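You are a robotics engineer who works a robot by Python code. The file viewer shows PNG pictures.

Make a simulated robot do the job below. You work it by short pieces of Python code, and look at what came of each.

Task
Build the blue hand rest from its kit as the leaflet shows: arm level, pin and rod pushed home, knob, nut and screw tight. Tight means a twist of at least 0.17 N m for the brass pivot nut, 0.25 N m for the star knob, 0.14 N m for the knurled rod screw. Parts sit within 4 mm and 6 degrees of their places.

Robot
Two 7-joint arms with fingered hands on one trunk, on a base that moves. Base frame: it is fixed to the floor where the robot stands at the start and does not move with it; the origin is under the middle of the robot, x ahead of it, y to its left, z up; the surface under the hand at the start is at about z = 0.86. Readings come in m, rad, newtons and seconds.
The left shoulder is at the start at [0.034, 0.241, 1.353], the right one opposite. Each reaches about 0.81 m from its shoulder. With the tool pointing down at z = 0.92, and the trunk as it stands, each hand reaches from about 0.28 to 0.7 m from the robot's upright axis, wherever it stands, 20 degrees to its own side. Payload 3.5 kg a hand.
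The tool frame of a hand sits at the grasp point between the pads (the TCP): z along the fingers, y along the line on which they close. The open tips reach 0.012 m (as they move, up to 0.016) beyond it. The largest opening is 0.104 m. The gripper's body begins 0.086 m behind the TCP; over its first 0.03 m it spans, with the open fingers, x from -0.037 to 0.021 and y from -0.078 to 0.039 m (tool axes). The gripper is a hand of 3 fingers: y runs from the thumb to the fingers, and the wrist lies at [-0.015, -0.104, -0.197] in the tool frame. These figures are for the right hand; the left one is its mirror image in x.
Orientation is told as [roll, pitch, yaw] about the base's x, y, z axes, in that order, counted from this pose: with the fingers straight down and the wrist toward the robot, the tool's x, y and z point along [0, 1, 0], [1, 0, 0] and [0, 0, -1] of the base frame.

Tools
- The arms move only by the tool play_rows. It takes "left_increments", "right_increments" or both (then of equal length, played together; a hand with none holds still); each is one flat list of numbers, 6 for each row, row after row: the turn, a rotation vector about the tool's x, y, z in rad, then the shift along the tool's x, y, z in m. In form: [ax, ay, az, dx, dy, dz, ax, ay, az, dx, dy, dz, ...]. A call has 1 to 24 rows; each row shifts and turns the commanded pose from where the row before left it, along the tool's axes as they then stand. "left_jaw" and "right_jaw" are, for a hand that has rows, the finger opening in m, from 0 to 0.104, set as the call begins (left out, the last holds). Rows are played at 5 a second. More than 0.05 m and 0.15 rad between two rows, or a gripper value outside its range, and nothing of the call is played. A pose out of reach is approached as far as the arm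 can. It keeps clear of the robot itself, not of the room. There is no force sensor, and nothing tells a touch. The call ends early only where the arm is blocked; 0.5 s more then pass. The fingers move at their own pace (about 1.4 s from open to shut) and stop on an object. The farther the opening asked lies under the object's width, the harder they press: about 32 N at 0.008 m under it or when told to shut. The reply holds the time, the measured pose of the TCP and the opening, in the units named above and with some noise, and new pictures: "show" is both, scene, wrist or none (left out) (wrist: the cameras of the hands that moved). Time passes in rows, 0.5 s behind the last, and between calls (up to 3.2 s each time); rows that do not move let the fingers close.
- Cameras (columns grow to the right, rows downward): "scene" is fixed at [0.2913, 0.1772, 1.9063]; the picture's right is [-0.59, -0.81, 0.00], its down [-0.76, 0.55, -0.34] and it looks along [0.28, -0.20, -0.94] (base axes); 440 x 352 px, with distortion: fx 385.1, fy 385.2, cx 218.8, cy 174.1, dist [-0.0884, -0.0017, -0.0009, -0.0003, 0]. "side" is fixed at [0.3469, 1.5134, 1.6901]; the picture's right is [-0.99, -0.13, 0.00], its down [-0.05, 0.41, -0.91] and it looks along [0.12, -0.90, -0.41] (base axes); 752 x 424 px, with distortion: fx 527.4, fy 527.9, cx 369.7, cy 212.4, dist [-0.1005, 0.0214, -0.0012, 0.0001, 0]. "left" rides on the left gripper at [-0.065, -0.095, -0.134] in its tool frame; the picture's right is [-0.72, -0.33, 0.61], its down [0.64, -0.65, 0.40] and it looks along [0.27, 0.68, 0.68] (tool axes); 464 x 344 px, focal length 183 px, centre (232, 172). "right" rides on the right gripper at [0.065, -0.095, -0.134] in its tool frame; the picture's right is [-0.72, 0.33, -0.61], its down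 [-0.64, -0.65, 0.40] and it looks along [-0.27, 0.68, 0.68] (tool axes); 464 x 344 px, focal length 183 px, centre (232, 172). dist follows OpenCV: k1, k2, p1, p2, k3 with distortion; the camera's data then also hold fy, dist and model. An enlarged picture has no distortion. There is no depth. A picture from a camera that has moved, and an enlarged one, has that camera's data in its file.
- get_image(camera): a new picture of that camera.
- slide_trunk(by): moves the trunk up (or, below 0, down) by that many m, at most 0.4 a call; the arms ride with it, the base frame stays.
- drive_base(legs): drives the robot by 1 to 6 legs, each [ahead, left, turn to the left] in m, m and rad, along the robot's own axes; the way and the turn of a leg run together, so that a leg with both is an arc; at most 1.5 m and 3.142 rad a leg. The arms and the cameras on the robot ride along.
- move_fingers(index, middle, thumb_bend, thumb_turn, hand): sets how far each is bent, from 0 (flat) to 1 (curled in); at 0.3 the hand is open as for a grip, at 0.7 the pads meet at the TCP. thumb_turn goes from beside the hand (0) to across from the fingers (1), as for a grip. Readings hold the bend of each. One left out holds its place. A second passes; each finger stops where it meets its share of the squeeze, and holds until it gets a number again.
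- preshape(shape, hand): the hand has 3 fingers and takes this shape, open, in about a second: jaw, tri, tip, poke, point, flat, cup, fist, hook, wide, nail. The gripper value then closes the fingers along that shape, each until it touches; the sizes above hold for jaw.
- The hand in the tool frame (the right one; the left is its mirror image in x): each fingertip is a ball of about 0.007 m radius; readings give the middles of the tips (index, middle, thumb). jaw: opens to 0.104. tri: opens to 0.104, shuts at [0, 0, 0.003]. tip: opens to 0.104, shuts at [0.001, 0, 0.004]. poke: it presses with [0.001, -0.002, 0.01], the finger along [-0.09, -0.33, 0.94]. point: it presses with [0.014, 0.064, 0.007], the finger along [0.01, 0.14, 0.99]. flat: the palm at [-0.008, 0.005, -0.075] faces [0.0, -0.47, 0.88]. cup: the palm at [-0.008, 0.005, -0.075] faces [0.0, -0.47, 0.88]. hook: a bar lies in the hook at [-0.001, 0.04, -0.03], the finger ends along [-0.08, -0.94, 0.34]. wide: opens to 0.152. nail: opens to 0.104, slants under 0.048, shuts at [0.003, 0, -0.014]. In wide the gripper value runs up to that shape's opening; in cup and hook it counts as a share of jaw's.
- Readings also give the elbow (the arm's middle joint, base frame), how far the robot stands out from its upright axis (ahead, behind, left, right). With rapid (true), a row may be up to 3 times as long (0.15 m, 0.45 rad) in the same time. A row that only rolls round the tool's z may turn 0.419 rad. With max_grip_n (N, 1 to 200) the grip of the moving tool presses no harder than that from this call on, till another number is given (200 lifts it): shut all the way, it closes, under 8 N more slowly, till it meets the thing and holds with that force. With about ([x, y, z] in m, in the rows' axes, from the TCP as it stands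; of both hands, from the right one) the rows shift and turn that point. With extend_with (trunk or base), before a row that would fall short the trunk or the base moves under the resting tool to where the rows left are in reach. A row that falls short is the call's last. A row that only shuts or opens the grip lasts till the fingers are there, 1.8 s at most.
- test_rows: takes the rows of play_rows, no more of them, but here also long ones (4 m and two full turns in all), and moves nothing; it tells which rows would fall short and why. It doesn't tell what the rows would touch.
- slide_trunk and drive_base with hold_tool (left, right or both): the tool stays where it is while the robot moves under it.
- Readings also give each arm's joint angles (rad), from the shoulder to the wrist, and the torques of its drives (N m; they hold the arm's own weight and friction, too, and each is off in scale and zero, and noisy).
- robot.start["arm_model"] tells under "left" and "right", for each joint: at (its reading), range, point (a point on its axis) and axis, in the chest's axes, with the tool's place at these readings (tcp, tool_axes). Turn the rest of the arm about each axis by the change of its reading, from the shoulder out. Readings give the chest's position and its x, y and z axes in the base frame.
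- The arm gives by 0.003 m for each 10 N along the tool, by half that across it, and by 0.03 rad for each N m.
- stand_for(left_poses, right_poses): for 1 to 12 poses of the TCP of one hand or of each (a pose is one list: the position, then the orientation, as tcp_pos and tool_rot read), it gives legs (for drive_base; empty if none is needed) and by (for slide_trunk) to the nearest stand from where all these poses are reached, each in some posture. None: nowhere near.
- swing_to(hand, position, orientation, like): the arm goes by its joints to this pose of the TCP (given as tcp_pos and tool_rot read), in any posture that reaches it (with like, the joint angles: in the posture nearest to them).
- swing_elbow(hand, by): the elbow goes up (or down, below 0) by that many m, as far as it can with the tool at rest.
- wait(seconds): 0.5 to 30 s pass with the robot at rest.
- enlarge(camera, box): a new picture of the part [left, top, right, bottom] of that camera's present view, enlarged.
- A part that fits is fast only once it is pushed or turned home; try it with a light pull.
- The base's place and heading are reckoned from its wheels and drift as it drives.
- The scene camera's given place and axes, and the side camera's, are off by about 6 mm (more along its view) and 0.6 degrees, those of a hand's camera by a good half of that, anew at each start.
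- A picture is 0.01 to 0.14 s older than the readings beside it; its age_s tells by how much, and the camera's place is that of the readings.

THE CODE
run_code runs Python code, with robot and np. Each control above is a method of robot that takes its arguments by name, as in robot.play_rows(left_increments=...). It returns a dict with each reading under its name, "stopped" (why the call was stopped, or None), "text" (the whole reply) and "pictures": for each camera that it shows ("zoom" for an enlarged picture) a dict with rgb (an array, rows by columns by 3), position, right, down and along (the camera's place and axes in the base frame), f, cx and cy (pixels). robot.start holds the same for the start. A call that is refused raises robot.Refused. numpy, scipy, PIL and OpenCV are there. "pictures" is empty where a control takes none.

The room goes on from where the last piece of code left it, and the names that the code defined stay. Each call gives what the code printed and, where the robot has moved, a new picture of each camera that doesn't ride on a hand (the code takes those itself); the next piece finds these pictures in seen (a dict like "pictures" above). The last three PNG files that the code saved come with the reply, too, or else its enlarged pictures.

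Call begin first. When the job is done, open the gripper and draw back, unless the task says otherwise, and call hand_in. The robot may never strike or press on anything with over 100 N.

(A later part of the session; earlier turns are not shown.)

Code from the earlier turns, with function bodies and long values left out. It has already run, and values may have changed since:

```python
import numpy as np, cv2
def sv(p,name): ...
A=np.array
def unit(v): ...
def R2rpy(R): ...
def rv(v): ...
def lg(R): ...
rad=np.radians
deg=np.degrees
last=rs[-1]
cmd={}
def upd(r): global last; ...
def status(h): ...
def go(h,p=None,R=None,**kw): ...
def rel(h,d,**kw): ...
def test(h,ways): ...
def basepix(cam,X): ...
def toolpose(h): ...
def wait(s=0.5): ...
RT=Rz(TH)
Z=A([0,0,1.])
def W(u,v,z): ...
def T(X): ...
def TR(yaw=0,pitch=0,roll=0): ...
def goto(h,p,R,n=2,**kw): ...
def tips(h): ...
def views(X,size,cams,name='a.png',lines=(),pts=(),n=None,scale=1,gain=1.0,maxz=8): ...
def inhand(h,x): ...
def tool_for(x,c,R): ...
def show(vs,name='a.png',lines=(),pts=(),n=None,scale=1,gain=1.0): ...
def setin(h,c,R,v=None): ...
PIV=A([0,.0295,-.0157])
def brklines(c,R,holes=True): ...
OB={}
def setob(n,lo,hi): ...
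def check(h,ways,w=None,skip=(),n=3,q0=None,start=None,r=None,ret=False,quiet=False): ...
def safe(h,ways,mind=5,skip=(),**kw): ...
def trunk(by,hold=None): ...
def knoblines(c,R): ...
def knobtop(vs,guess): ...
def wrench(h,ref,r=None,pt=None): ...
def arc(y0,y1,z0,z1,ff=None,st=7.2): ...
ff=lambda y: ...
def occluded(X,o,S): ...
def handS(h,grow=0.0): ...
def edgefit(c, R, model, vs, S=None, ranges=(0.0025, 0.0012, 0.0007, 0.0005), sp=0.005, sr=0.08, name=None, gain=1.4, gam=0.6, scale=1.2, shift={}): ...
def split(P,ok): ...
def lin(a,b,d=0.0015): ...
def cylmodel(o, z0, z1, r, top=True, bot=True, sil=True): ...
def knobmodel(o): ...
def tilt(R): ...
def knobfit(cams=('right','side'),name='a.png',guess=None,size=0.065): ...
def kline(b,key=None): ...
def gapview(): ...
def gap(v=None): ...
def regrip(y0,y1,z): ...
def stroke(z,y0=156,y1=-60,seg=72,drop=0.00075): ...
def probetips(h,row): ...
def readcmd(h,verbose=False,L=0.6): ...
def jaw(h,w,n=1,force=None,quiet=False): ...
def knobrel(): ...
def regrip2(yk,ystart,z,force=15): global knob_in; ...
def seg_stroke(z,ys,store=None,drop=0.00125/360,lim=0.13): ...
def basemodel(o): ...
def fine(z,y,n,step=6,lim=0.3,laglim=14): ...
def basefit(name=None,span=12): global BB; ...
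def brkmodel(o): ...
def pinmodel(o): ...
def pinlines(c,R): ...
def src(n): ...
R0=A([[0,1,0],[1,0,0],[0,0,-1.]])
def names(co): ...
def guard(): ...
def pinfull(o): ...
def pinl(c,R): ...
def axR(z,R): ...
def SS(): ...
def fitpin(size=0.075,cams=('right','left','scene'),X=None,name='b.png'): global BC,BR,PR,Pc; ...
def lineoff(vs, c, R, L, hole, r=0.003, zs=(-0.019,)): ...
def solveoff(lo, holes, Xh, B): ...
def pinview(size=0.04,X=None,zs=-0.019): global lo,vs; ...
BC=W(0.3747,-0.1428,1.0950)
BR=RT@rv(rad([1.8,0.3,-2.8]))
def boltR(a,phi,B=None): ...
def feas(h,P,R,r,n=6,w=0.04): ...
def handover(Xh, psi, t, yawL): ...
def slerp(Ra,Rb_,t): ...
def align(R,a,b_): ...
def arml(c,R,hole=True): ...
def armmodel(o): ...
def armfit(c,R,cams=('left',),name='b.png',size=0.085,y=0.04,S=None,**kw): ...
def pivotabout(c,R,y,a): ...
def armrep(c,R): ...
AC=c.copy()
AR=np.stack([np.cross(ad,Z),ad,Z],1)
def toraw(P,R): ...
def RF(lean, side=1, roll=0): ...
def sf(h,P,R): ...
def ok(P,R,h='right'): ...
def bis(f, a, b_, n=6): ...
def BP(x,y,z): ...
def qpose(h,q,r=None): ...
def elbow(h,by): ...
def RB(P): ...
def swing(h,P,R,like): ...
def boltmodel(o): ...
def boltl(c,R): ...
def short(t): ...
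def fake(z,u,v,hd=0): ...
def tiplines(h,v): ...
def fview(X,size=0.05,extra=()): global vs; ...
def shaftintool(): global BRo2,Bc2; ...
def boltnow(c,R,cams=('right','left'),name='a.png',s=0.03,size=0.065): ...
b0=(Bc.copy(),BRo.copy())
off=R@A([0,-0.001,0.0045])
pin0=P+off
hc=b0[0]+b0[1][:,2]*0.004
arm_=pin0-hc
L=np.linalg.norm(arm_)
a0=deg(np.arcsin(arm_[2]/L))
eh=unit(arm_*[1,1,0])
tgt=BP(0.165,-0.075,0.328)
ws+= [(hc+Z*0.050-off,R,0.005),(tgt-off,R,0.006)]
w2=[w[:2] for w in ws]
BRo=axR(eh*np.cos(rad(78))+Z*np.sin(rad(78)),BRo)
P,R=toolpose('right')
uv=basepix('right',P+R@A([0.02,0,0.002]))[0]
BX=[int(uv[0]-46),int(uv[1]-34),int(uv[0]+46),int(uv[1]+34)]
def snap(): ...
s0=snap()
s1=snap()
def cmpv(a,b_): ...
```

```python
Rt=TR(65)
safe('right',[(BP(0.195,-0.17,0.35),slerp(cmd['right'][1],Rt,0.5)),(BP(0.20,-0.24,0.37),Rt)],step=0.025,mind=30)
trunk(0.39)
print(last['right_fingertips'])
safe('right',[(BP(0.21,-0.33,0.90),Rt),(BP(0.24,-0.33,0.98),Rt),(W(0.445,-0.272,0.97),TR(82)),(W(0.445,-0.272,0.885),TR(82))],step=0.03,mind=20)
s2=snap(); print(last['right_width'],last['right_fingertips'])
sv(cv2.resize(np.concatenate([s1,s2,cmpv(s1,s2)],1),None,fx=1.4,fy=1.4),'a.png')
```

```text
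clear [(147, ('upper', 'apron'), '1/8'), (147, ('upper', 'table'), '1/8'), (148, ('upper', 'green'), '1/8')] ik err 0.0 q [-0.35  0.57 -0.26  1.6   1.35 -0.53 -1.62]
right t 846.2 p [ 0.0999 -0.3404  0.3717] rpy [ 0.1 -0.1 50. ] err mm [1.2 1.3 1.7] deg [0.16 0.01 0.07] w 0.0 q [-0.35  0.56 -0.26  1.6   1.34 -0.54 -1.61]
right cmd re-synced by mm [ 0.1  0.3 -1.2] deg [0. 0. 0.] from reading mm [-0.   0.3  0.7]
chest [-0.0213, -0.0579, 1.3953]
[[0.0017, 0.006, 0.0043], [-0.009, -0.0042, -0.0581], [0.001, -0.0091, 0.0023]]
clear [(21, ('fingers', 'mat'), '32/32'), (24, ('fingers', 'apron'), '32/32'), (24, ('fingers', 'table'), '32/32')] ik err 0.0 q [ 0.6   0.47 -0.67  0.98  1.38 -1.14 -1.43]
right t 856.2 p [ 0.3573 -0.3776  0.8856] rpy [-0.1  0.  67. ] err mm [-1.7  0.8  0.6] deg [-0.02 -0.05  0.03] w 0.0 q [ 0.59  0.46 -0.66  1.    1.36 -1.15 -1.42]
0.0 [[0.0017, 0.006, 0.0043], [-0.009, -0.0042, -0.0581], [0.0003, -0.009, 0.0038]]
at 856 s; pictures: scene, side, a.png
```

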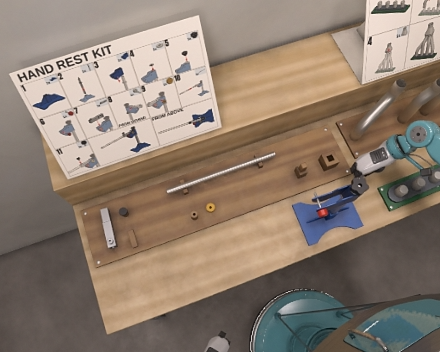

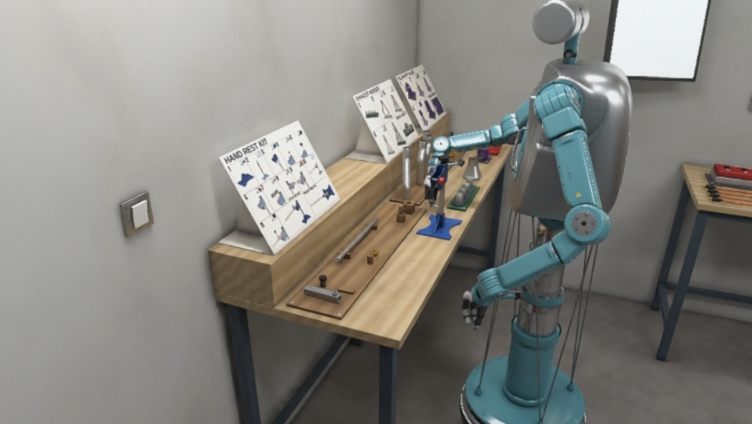

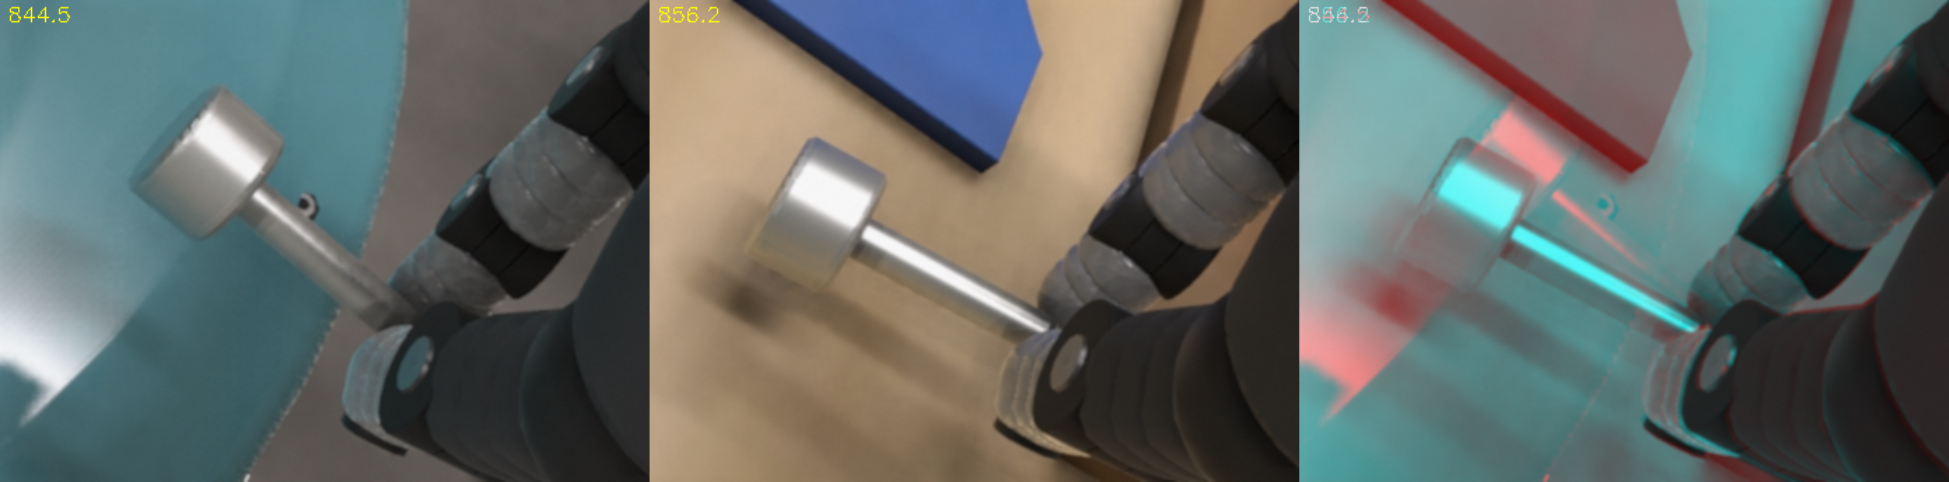

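```python
go('right',W(0.445,-0.272,0.8655),TR(82),step=0.005)
jaw('right',0.012); jaw('right',0.03)
rel('right',Z*0.03,step=0.01); wait(1.5)
vs=views(W(0.425,-0.275,0.858),0.08,['right','scene','side'],scale=1.15,gain=1.2)
```

```text
right t 857.5 p [ 0.3583 -0.3774  0.8669] rpy [ 0.1  0.1 66.8] err mm [-0.7  1.   1.4] deg [-0.08  0.1  -0.08] w 0.0 q [ 0.61  0.42 -0.65  0.88  1.37 -1.13 -1.5 ]
right tip w 0.01 tips [[1.6, 12.5, 3.5], [-9.8, -4.7, -50.8], [0.1, -13.9, 3.8]] [0.64, 0.95, 0.66, 1.0]
right cmd off record by mm [-0.1 -0.1  0.7] deg [ 0.02  0.02 -0.01]
right tip w 0.0256 tips [[-0.1, 20.2, 3.8], [-9.3, -4.2, -46.4], [0.4, -22.7, 2.9]] [0.58, 0.93, 0.59, 1.0]
right t 865.1 p [ 0.3562 -0.3771  0.8943] rpy [-0.1  0.2 67. ] err mm [-2.6  1.3 -1.9] deg [-0.26  0.02  0.04] w 0.0256 q [ 0.59  0.48 -0.65  1.04  1.35 -1.17 -1.39]
at 867 s; pictures: scene, side, a.png
```

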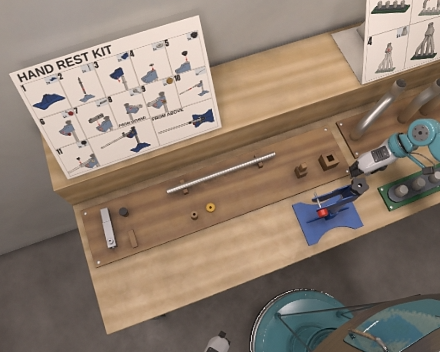

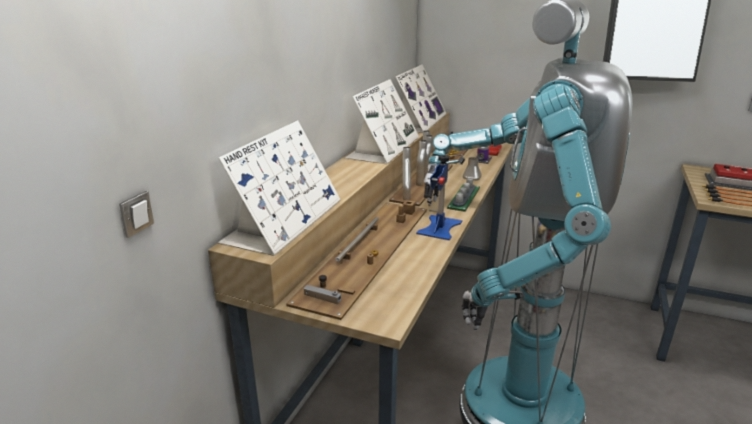

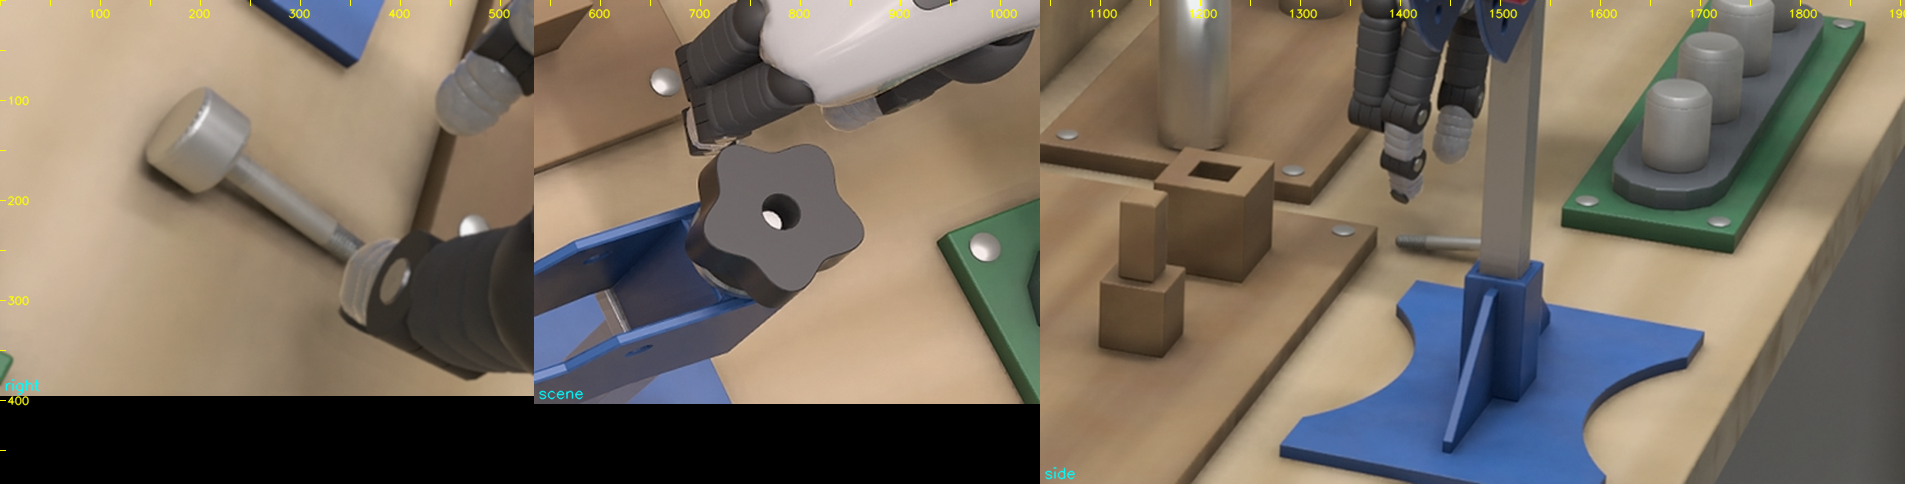

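```python
setob('boltlying',(0.39,-0.295,0.851),(0.46,-0.26,0.869))
safe('right',[(W(0.42,-0.29,1.0),TR(75)),(W(0.36,-0.38,1.13),TR(45))],step=0.03,mind=20)
safe('left',[(BP(0.20,0.44,0.88),TR(-25))],step=0.03,mind=20)
safe('left',[(BP(0.24,0.48,1.0),TR(-5)),(W(0.40,0.44,1.06),TR(25))],step=0.03,mind=20)
trunk(1.27-last['chest position'][2]); status('left'); status('right')
LEAN=5; gR=rv([0,rad(-2),0])@rv([-rad(LEAN),0,0])@R0; gP=A([0,0.040,0.001])-gR@A([0,0,0.0035]); Pg,Rg=AC+AR@gP,AR@gR
jaw('left',0.034,force=200)
safe('left',[(W(0.50,0.44,0.96),slerp(cmd['left'][1],Rg,0.7)),(Pg+Z*0.035,Rg)],step=0.025,mind=8)
c,R=armfit(AC,AR,('left','side'),name='a.png',ranges=(0.003,0.002,0.0012,0.0007),scale=1.5); armrep(c,R)
```

```text
clear [(34, ('fingers', 'boltlying'), '1/15'), (40, ('fingers', 'green'), '1/15'), (47, ('fingers', 'mat'), '1/15')] ik err 0.0 q [ 0.05  1.26 -0.08  2.12  1.44 -1.06 -0.26]
right t 869.0 p [ 0.25   -0.4612  1.1313] rpy [-0.3 -0.1 29.8] err mm [ 1.2 -0.7  1.3] deg [-0.22 -0.19 -0.1 ] w 0.0256 q [ 0.07  1.27 -0.1   2.12  1.44 -1.05 -0.26]
clear [(74, ('fingers', 'apron'), '5/8'), (74, ('fingers', 'table'), '5/8'), (89, ('palm', 'apron'), '2/8')] ik err 0.0 q [-0.78  0.65  0.34  1.75  1.39 -0.66 -1.01]
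left t 870.5 p [0.2698 0.3153 0.8815] rpy [ -0.3  -0.1 -40.2] err mm [-1.3 -0.8  1.5] deg [-0.29  0.1  -0.11] w 0.0106 q [-0.79  0.65  0.35  1.75  1.4  -0.67 -1.02]
clear [(85, ('fingers', 'apron'), '1/17'), (85, ('fingers', 'table'), '1/17'), (124, ('fingers', 'leg'), '1/17')] ik err 0.0 q [-0.03  0.86  0.18  1.85  0.57 -1.27  0.53]
left t 873.4 p [0.4998 0.3199 1.0617] rpy [ 0.2  0.1 10.2] err mm [-0.9 -1.   1.7] deg [0.15 0.14 0.31] w 0.0106 q [-0.03  0.84  0.19  1.85  0.56 -1.28  0.52]
left cmd re-synced by mm [-0.5  1.  -0.7] deg [0. 0. 0.] from reading mm [ 1.5  1.  -2.3]
chest [-0.0029, -0.0617, 1.2707]
left t 875.5 p [0.4987 0.3205 0.9338] rpy [ 0.1  0.  10.1] err mm [-1.5 -1.4  2. ] deg [0.06 0.01 0.19] w 0.0106 q [-0.05  0.78  0.3   1.93  0.55 -1.32  0.47]
right t 875.5 p [ 0.2484 -0.4624  1.0033] rpy [ 0.   0.1 29.9] err mm [-0.4 -1.9  0.8] deg [-0.03  0.05 -0.04] w 0.0256 q [-0.14  1.39  0.09  2.19  1.48 -0.93 -0.24]
left tri w 0.0314 tips [[-8.6, 23.8, 4.0], [9.0, 23.3, 3.9], [0.8, -24.9, 2.9]] [0.56, 0.56, 0.58, 1.0]
left cmd off record by mm [ 0.1 -0.6  0.2] deg [ 0.01 -0.03  0.1 ]
clear [(11, ('fingers', 'armp'), '11/11'), (18, ('fingers', 'screw'), '11/11'), (40, ('fingers', 'mat'), '11/11')] ik err 0.0 q [ 0.85  0.38 -0.14  0.97 -0.28 -1.52  1.39]
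left t 879.3 p [0.6528 0.2835 0.9104] rpy [-4.9 -2.2 72.2] err mm [-0.7 -0.1 -0.1] deg [ 0.25 -0.    0.3 ] w 0.0316 q [ 0.84  0.38 -0.12  0.98 -0.29 -1.52  1.39]
879.3 [0.5974 0.4419 0.8713] pitch 0.1 roll -0.39 yaw 86.95 [[-8.6, 23.8, 4.0], [8.7, 25.5, 3.7], [-0.8, -24.5, 2.7]]
at 879 s; pictures: scene, side, a.png
```

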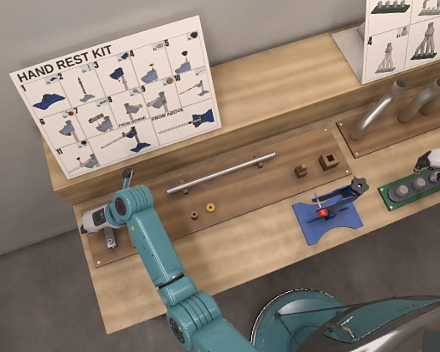

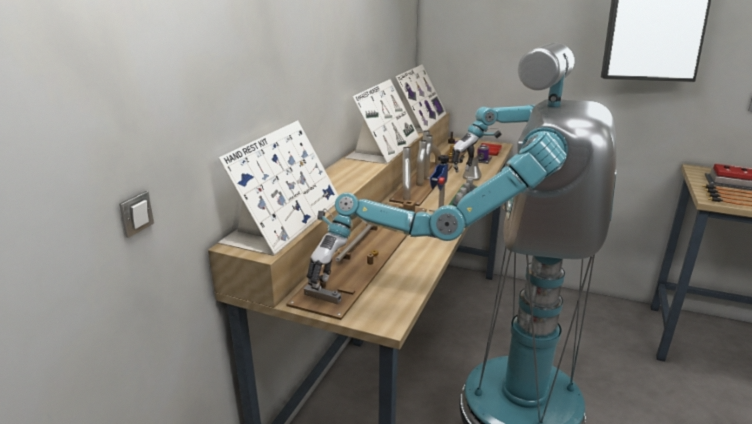

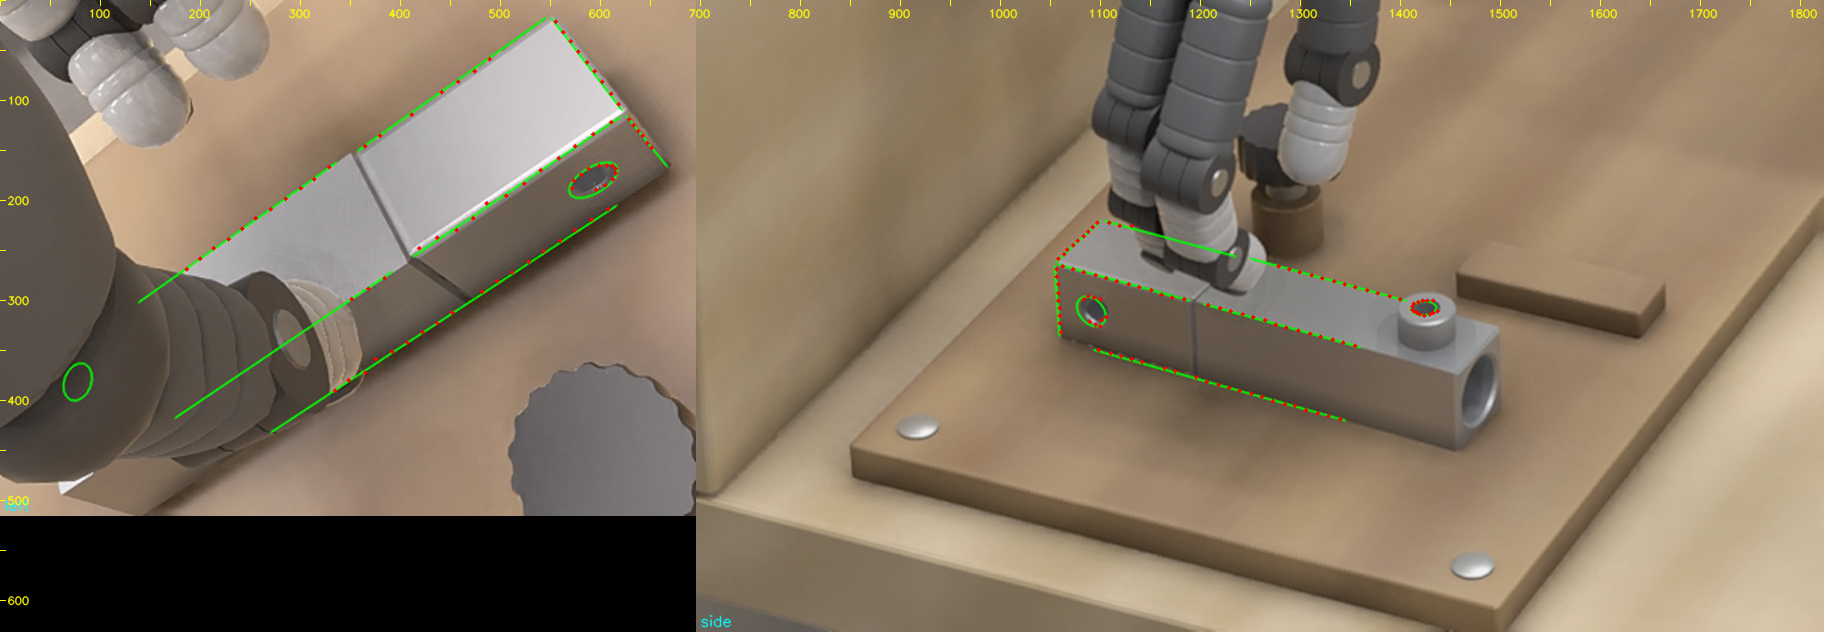

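```python
def mf(h,i=None,m=None,t=None,quiet=False):
    a={k:float(v) for k,v in (('index',i),('middle',m),('thumb_bend',t)) if v is not None}
    r=upd(robot.move_fingers(hand=h,**a))
    P=(probetips(h,[0]*6)-A(last[h+'_fingertips'])@cmd[h][1].T).mean(0)
    if np.linalg.norm(P-cmd[h][0])>0.0008: readcmd(h,not quiet)
    if not quiet: print(h,a,'->',last[h+'_shape'],last[h+'_width'],last[h+'_bend'],(A(last[h+'_fingertips'])*1000).round(1).tolist())
    return r
goto('left',Pg,Rg,step=0.012)
for b_ in (0.58,0.605,0.625,0.645): mf('left',b_,b_,b_)
```

```text
left at [0.5567 0.4438 0.8759] off mm [-0.6  0.   0.4] deg [ 0.08 -0.04  0.08] q [ 0.84  0.36 -0.13  0.86 -0.31 -1.41  1.44]
left {'index': 0.58, 'middle': 0.58, 'thumb_bend': 0.58} -> fingers 0.0353 [0.56, 0.57, 0.57, 1.0] [[-5.5, 24.1, 4.1], [11.4, 23.7, 3.6], [1.2, -24.8, 2.7]]
left {'index': 0.605, 'middle': 0.605, 'thumb_bend': 0.605} -> fingers 0.0269 [0.6, 0.6, 0.6, 1.0] [[-6.4, 19.9, 3.9], [11.5, 20.3, 3.6], [-0.7, -21.7, 2.8]]
left {'index': 0.625, 'middle': 0.625, 'thumb_bend': 0.625} -> fingers 0.0221 [0.62, 0.62, 0.62, 1.0] [[-6.3, 18.1, 3.9], [10.9, 18.3, 4.2], [-0.1, -19.3, 3.2]]
left cmd off record by mm [-0.8  0.  -0.1] deg [-0.03 -0.03  0.06]
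left {'index': 0.645, 'middle': 0.645, 'thumb_bend': 0.645} -> fingers 0.0178 [0.64, 0.65, 0.62, 1.0] [[-5.4, 15.2, 3.5], [10.9, 14.4, 3.8], [-1.7, -18.1, 1.5]]
at 884 s; pictures: scene, side
```

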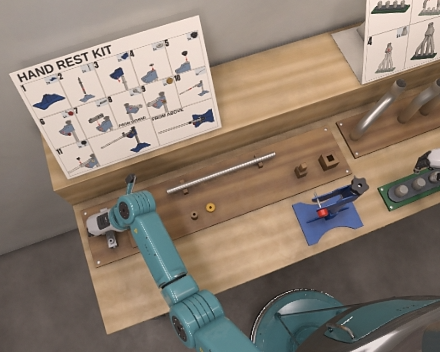

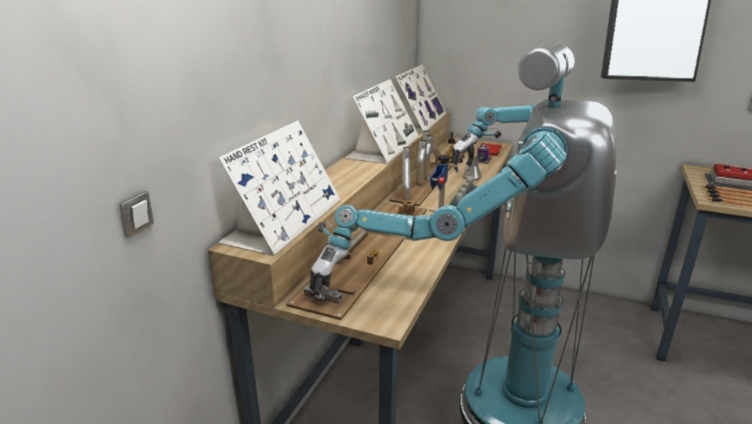

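```python
c,R=armfit(AC,AR,('left','side'),name=None,ranges=(0.003,0.002,0.0012,0.0007),y=0.035,size=0.08); arm_in=setin('left',c,R); armrep(c,R)
rel('left',Z*0.012,step=0.004,quiet=True)
c,R=inhand('left',arm_in)
for i in range(5):
    c,R=armfit(c,R,('left','side'),name='a.png',ranges=(0.004,0.003,0.002,0.0012,0.0007),scale=1.5,y=0.035,size=0.08); armrep(c,R)
    if i<4: wait(2.5)
print([(R.T@(t-c)*1000).round(1) for t in tips('left')])
```

```text
884.5 [0.5968 0.4423 0.8718] pitch -0.12 roll -0.39 yaw 88.63 [[-5.4, 15.2, 3.5], [10.9, 14.4, 3.8], [-1.7, -18.1, 1.5]]
885.6 [0.5965 0.4412 0.8828] pitch 1.44 roll -2.23 yaw 89.35 [[-5.4, 15.2, 3.5], [11.9, 14.1, 2.4], [-1.7, -18.1, 1.5]]
888.1 [0.5964 0.4413 0.8829] pitch 1.43 roll -2.46 yaw 89.35 [[-5.4, 15.2, 3.5], [11.9, 14.1, 2.4], [-1.7, -18.1, 1.5]]
890.6 [0.5965 0.4412 0.8829] pitch 1.42 roll -2.48 yaw 89.31 [[-5.4, 15.2, 3.5], [11.9, 14.1, 2.4], [-1.7, -18.1, 1.5]]
893.1 [0.5965 0.4413 0.883 ] pitch 1.39 roll -2.33 yaw 89.3 [[-5.4, 15.2, 3.5], [11.9, 14.1, 2.4], [-1.7, -18.1, 1.5]]
895.6 [0.5964 0.4413 0.8829] pitch 1.45 roll -2.44 yaw 89.34 [[-5.4, 15.2, 3.5], [11.9, 14.1, 2.4], [-1.7, -18.1, 1.5]]
[array([16.7, 34.1,  0.8]), array([16.4, 51.5, -0.1]), array([-16.4,  39.4,  -0. ])]
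at 896 s; pictures: scene, side, a.png
```

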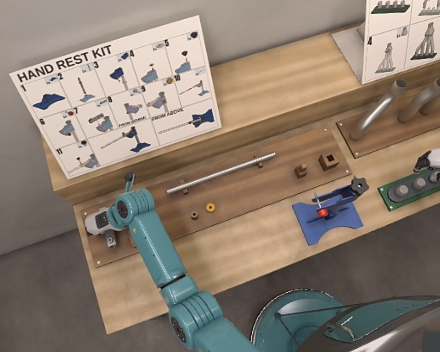

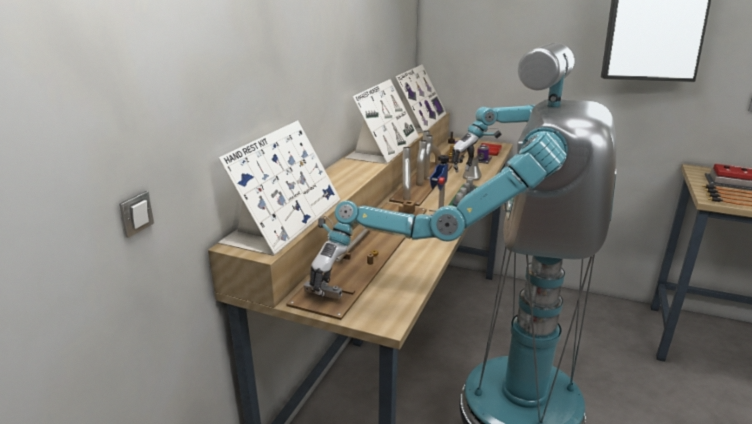

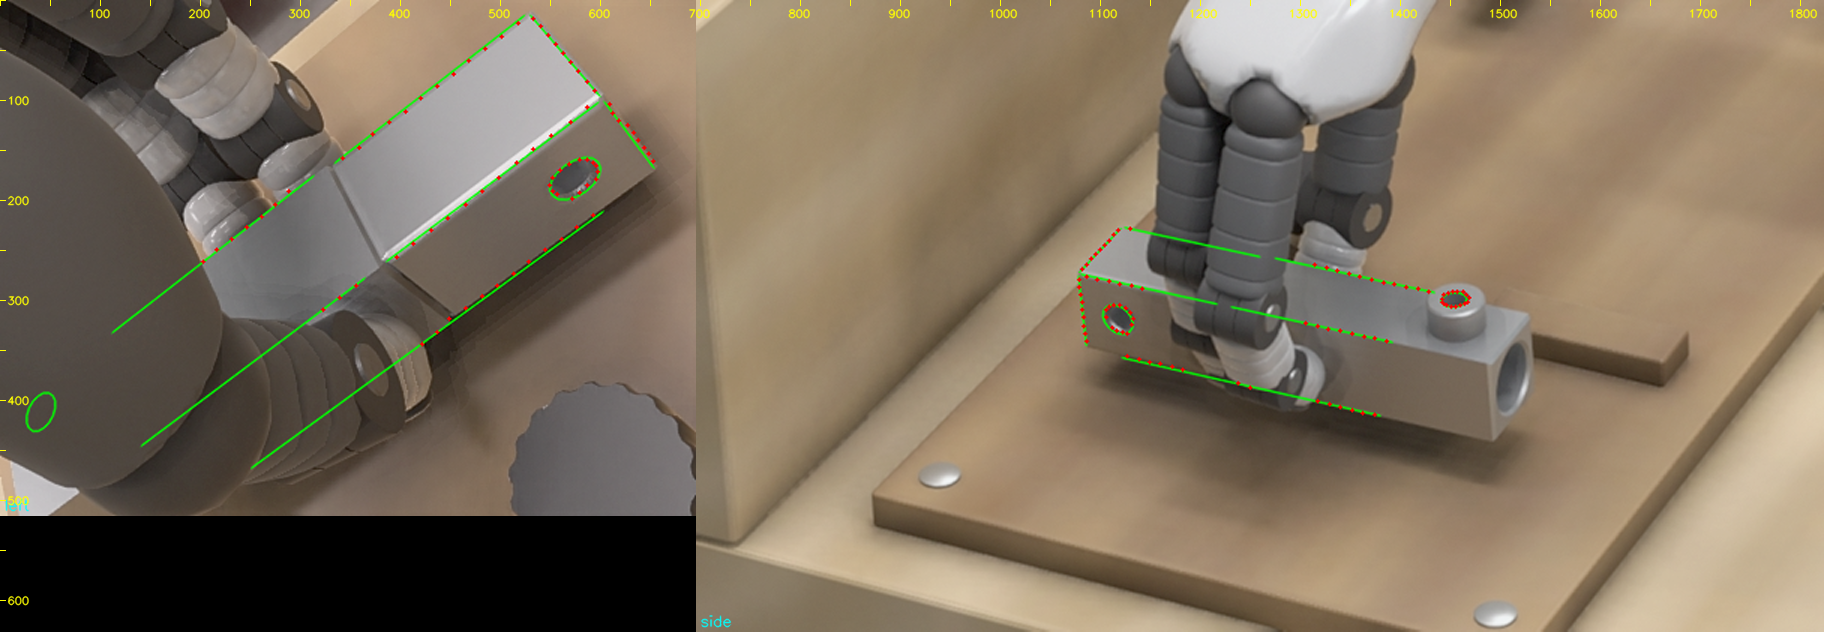

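```python
rel('left',-Z*0.0115,step=0.004,quiet=True)
mf('left',0.61,0.61,0.60,quiet=True); mf('left',0.565,0.565,0.565)
rel('left',Z*0.03,step=0.01,quiet=True)
c,R=armfit(AC,AR,('left','side'),name=None,ranges=(0.004,0.003,0.002,0.0012,0.0007)); armrep(c,R)
AC=c.copy(); AC[2]=0.871; ad=unit(R[:,1]*[1,1,0]); AR=np.stack([np.cross(ad,Z),ad,Z],1)
jaw('right',0.022); wait(0.5); print(last['right_fingertips'],last['right_bend'])
mf('right',t=0.64); mf('right',t=0.60); mf('right',i=0.62)
```

```text
left {'index': 0.565, 'middle': 0.565, 'thumb_bend': 0.565} -> fingers 0.0365 [0.56, 0.56, 0.55, 1.0] [[-5.6, 24.8, 4.2], [11.8, 25.5, 3.1], [0.8, -25.6, 2.1]]
899.2 [0.5969 0.441  0.8713] pitch -0.07 roll 0.0 yaw 88.48 [[-5.6, 24.8, 4.2], [11.8, 25.5, 3.1], [0.8, -25.6, 2.1]]
right tip w 0.0208 tips [[0.0, 18.1, 3.3], [-9.3, -4.2, -46.4], [-0.3, -18.8, 3.3]] [0.61, 0.93, 0.62, 1.0]
right cmd off record by mm [-0.1 -0.2  0.6] deg [-0.   -0.   -0.02]
[[0.0, 0.0181, 0.0033], [-0.0077, -0.004, -0.0475], [-0.0003, -0.0188, 0.0033]] [0.61, 0.93, 0.62, 1.0]
right {'thumb_bend': 0.64} -> fingers 0.0187 [0.61, 0.93, 0.65, 1.0] [[0.0, 18.1, 3.3], [-7.7, -4.0, -47.5], [0.4, -16.2, 3.5]]
right {'thumb_bend': 0.6} -> fingers 0.0245 [0.61, 0.93, 0.59, 1.0] [[0.0, 18.1, 3.3], [-7.7, -4.0, -47.5], [-0.2, -20.9, 3.5]]
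right {'index': 0.62} -> fingers 0.024 [0.62, 0.93, 0.59, 1.0] [[4.4, 17.6, 4.0], [-7.7, -4.0, -47.5], [-0.2, -20.9, 3.5]]
at 903 s; pictures: scene, side, 2120_zoom.png, 2121_zoom.png
```

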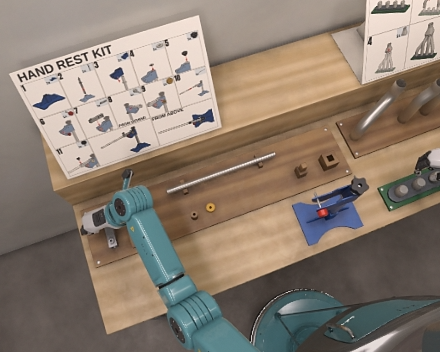

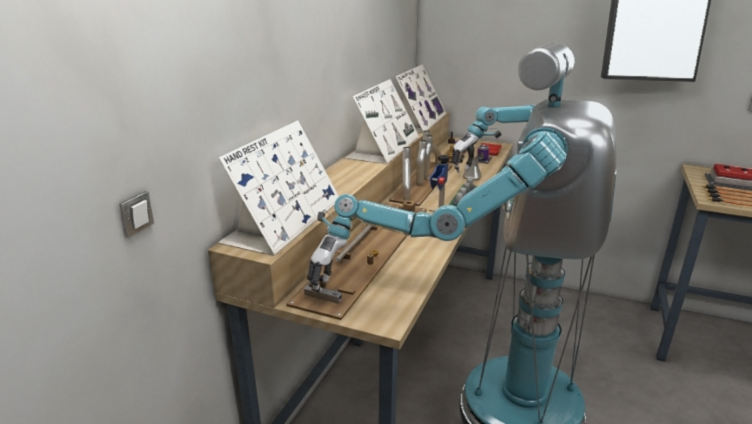

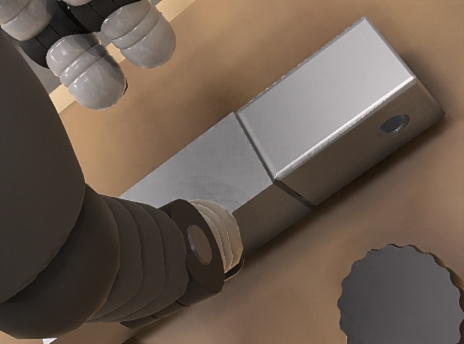

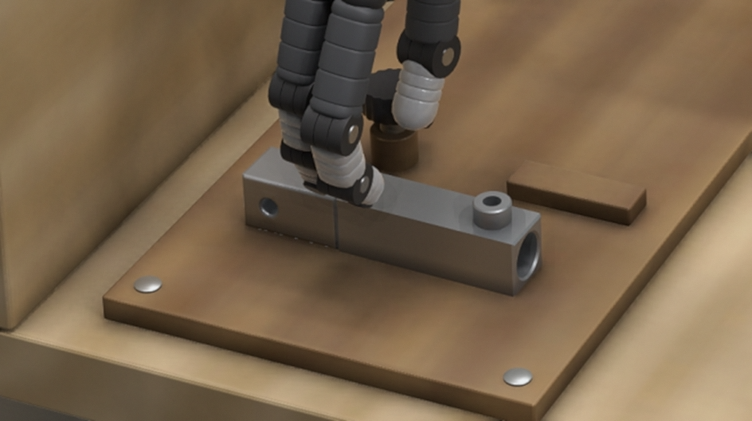

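```python
jaw('right',0.03,quiet=True)
gP=A([0.0008,0.040,0.0070])-gR@A([0,0,0.0035]); Pg,Rg=AC+AR@gP,AR@gR
goto('left',Pg,Rg,step=0.012)
for b_ in (0.60,0.622,0.645): mf('left',b_,b_,b_)
c,R=armfit(AC,AR,('left','side'),name=None,ranges=(0.003,0.002,0.0012,0.0007),y=0.035,size=0.08); arm_in=setin('left',c,R); armrep(c,R)
rel('left',Z*0.012,step=0.004,quiet=True)
c,R=inhand('left',arm_in)
for i in range(3):
    c,R=armfit(c,R,('left','side'),name='a.png',ranges=(0.004,0.003,0.002,0.0012,0.0007),scale=1.5,y=0.035,size=0.08); armrep(c,R)
    if i<2: wait(3)
print([(R.T@(t-c)*1000).round(1) for t in tips('left')]); arm_in=setin('left',c,R)
```

```text
left at [0.557  0.4431 0.8814] off mm [ 0.4  0.4 -0.1] deg [-0.04  0.07  0.22] q [ 0.86  0.35 -0.12  0.86 -0.33 -1.44  1.45]
left {'index': 0.6, 'middle': 0.6, 'thumb_bend': 0.6} -> fingers 0.0264 [0.6, 0.6, 0.58, 1.0] [[-6.2, 20.7, 4.4], [11.1, 19.7, 3.4], [0.4, -19.5, 2.3]]
left {'index': 0.622, 'middle': 0.622, 'thumb_bend': 0.622} -> fingers 0.0207 [0.62, 0.62, 0.6, 1.0] [[-6.0, 18.2, 4.0], [11.3, 17.9, 3.5], [-0.7, -18.3, 2.2]]
left {'index': 0.645, 'middle': 0.645, 'thumb_bend': 0.645} -> fingers 0.0199 [0.62, 0.63, 0.65, 1.0] [[-5.9, 15.9, 5.5], [11.8, 15.1, 4.2], [0.5, -18.0, 3.8]]
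909.1 [0.5965 0.4413 0.8717] pitch -0.17 roll 0.22 yaw 90.21 [[-5.9, 15.9, 5.5], [11.8, 15.1, 4.2], [0.5, -18.0, 3.8]]
910.2 [0.5984 0.4396 0.8815] pitch -1.45 roll 2.03 yaw 89.6 [[-5.6, 12.3, 3.4], [11.3, 14.0, 5.3], [-0.5, -19.4, 4.3]]
913.2 [0.5984 0.4396 0.8813] pitch -1.49 roll 2.23 yaw 89.5 [[-5.6, 12.3, 3.4], [11.3, 14.0, 5.3], [-0.5, -19.4, 4.3]]
916.2 [0.5984 0.4397 0.8814] pitch -1.57 roll 2.33 yaw 89.49 [[-5.6, 12.3, 3.4], [11.3, 14.0, 5.3], [-0.5, -19.4, 4.3]]
[array([14.9, 34. ,  8.6]), array([16.9, 50.7,  5.6]), array([-16.7,  39.6,   7.6])]
at 916 s; pictures: scene, side, a.png
```

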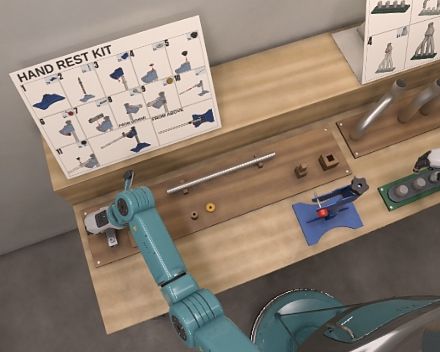

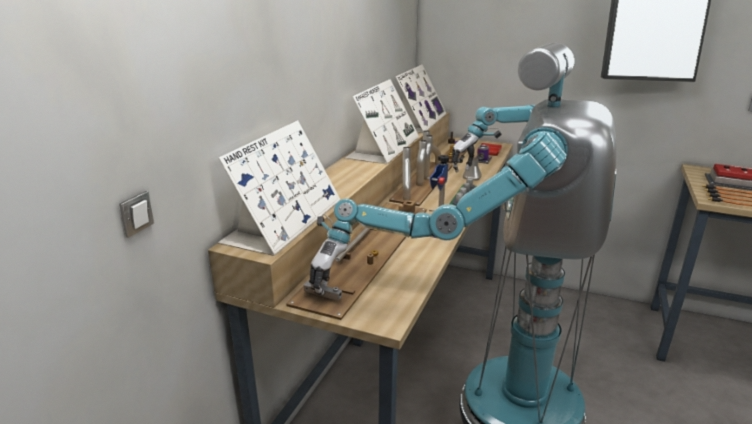

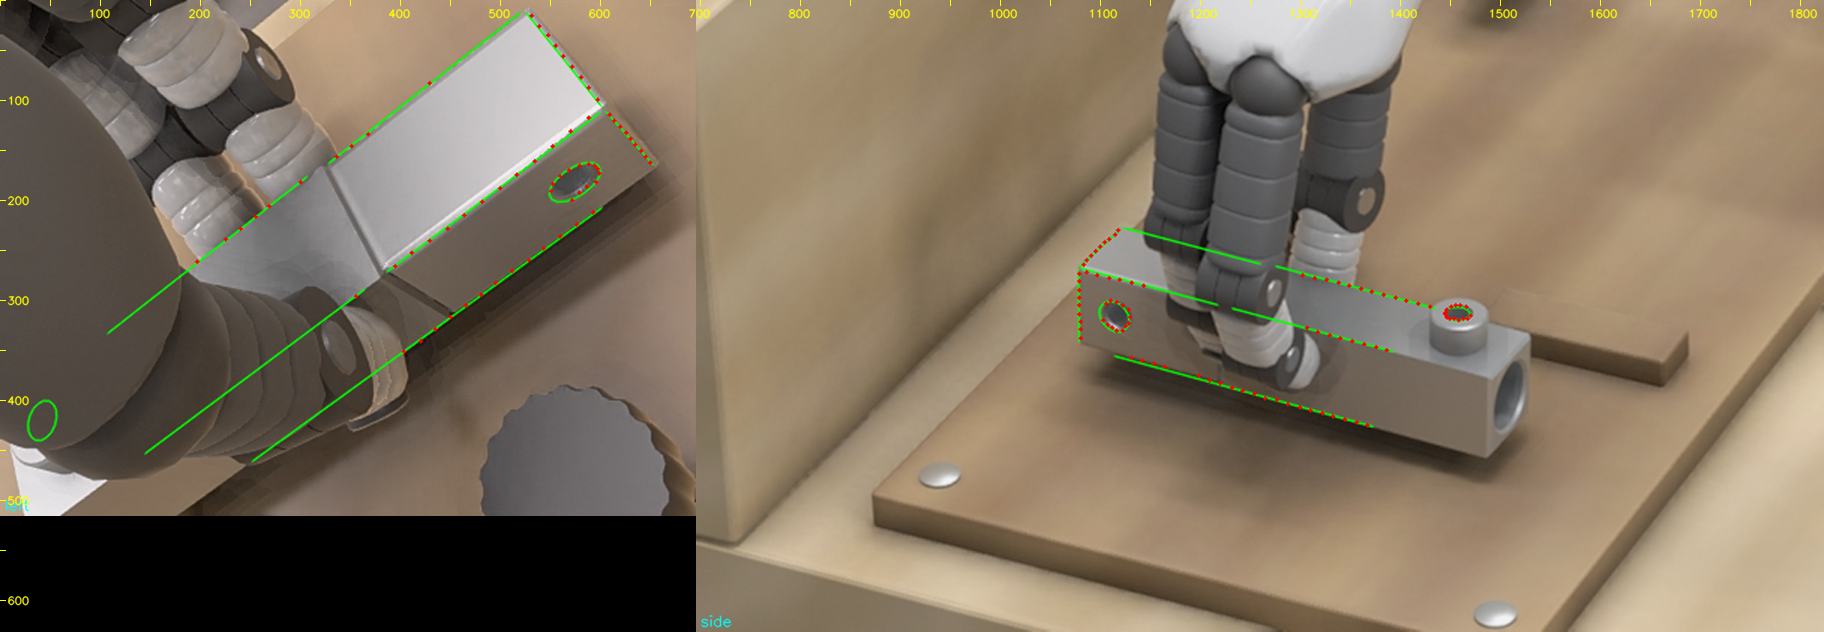

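```python
OB.pop('armp',None)
Pf,Rf=tool_for(arm_in,BC+BR@PIV,BR@rv([rad(-1.0),0,0])); print(T(Pf),deg(R2rpy(RT.T@Rf)).round(1))
Pq,Rq=cmd['left']
ws=[(Pq+Z*0.035,Rq),(W(0.47,0.44,0.93),slerp(Rq,Rf,0.2)),(W(0.39,0.30,0.915),slerp(Rq,Rf,0.8)),(W(0.385,0.10,0.91),Rf)]
safe('left',ws,step=0.018,ang=0.07,mind=10)
c,R=armfit(*inhand('left',arm_in),('left','side','scene'),name='a.png',ranges=(0.003,0.002,0.0012,0.0007),scale=1.15,y=0.035,size=0.08); armrep(c,R)
print([(R.T@(t-c)*1000).round(1) for t in tips('left')]); x=setin('left',c,R); print('shift in hand',((x[0]-arm_in[0])*1000).round(1),deg(lg(x[1]@arm_in[1].T)).round(1))
```

```text
[ 0.3809 -0.0732  1.0925] [-3.   0.7 -3.9]
clear [(20, ('fingers', 'screw'), '1/27'), (40, ('fingers', 'mat'), '1/27'), (48, ('fingers', 'apron'), '26/27')] ik err 0.0 q [ 0.19  0.42 -0.48  2.24  0.15 -1.54  0.59]
left t 923.7 p [ 0.3991 -0.0032  0.9086] rpy [ -3.2   0.6 -19. ] err mm [ 1.3  0.4 -1.4] deg [-0.23 -0.08 -0.11] w 0.0185 q [ 0.2   0.43 -0.48  2.24  0.16 -1.53  0.6 ]
923.7 [0.3796 0.0601 0.8973] pitch 0.38 roll -0.53 yaw -3.16 [[-5.6, 12.3, 3.4], [11.3, 14.0, 5.3], [-0.5, -19.4, 4.3]]
[array([16.2, 34.9,  8.3]), array([18.1, 51.6,  5.4]), array([-15.4,  40.3,   7.1])]
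shift in hand [-0.9 -1.4 -0.5] [ 0.3 -0.3  0.3]
at 924 s; pictures: scene, side, a.png
```

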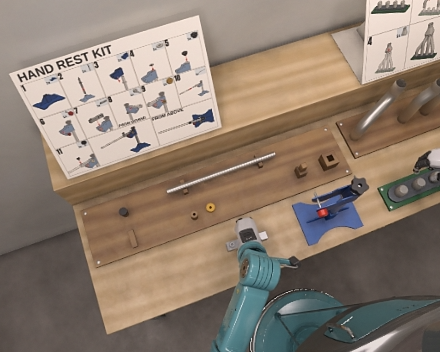

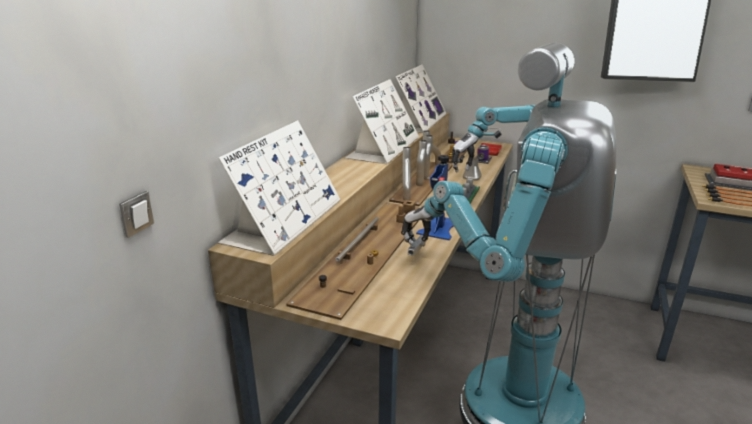

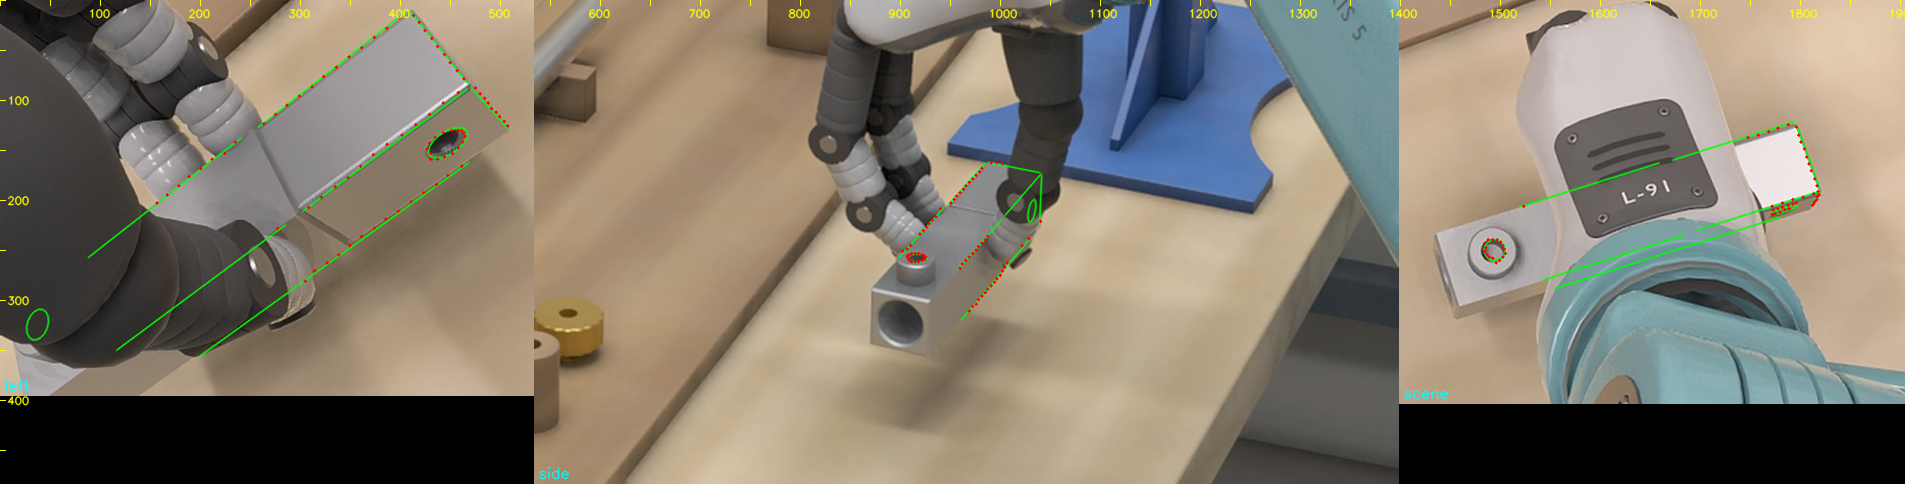

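```python
arm_in=x
trunk(0.16)
def armpose(dv,dz,pitch=-1.0,du=0): return tool_for(arm_in,BC+BR@(PIV+[du,dv,dz]),BR@rv([rad(pitch),0,0]))
ws=[armpose(0.12,0.004),armpose(0.088,0.002)]
print(test('left',ws+[armpose(0,0.002),armpose(0,0)])[:200]); check('left',ws+[armpose(0,0.002)],skip=('nose','pinhead','pintip','brk'))
safe('left',ws,step=0.015,mind=10)
NT=BC+BR@A([0,0.10,-0.02])
vs=views(NT,0.06,['left','scene','side'],scale=1.15,gain=1.4,lines=arml(*inhand('left',arm_in))+brklines(BC,BR))
show(vs,'b.png',scale=1.15,gain=1.4)
```

```text
chest [-0.0245, -0.0573, 1.4292]
every row is in reach
left fingertips at the last pose, as now bent (base frame): [[0.363, -0.179, 1.089], [0.37, -0.163, 1.087], [0.334, -0.163, 1.089]]
clear [(32, ('fingers', 'knobtop'), '11/11'), (48, ('fingers', 'posttop'), '11/11'), (58, ('palm', 'knobtop'), '11/11')] ik err 0.0 q [ 0.34 -0.06 -0.77  1.93 -0.2  -1.69  0.68]
clear [(46, ('fingers', 'nose'), '6/6'), (57, ('fingers', 'pinhead'), '6/6'), (57, ('fingers', 'pintip'), '6/6')] ik err 0.0 q [ 0.28  0.14 -0.61  2.11 -0.04 -1.69  0.58]
left t 928.1 p [ 0.3772 -0.0867  1.0983] rpy [ -2.8   0.4 -18.6] err mm [ 0.  -1.   1.4] deg [-0.05  0.03  0.07] w 0.0186 q [ 0.35  0.22 -0.69  2.1   0.03 -1.68  0.69]
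at 928 s; pictures: scene, side, a.png, b.png
```

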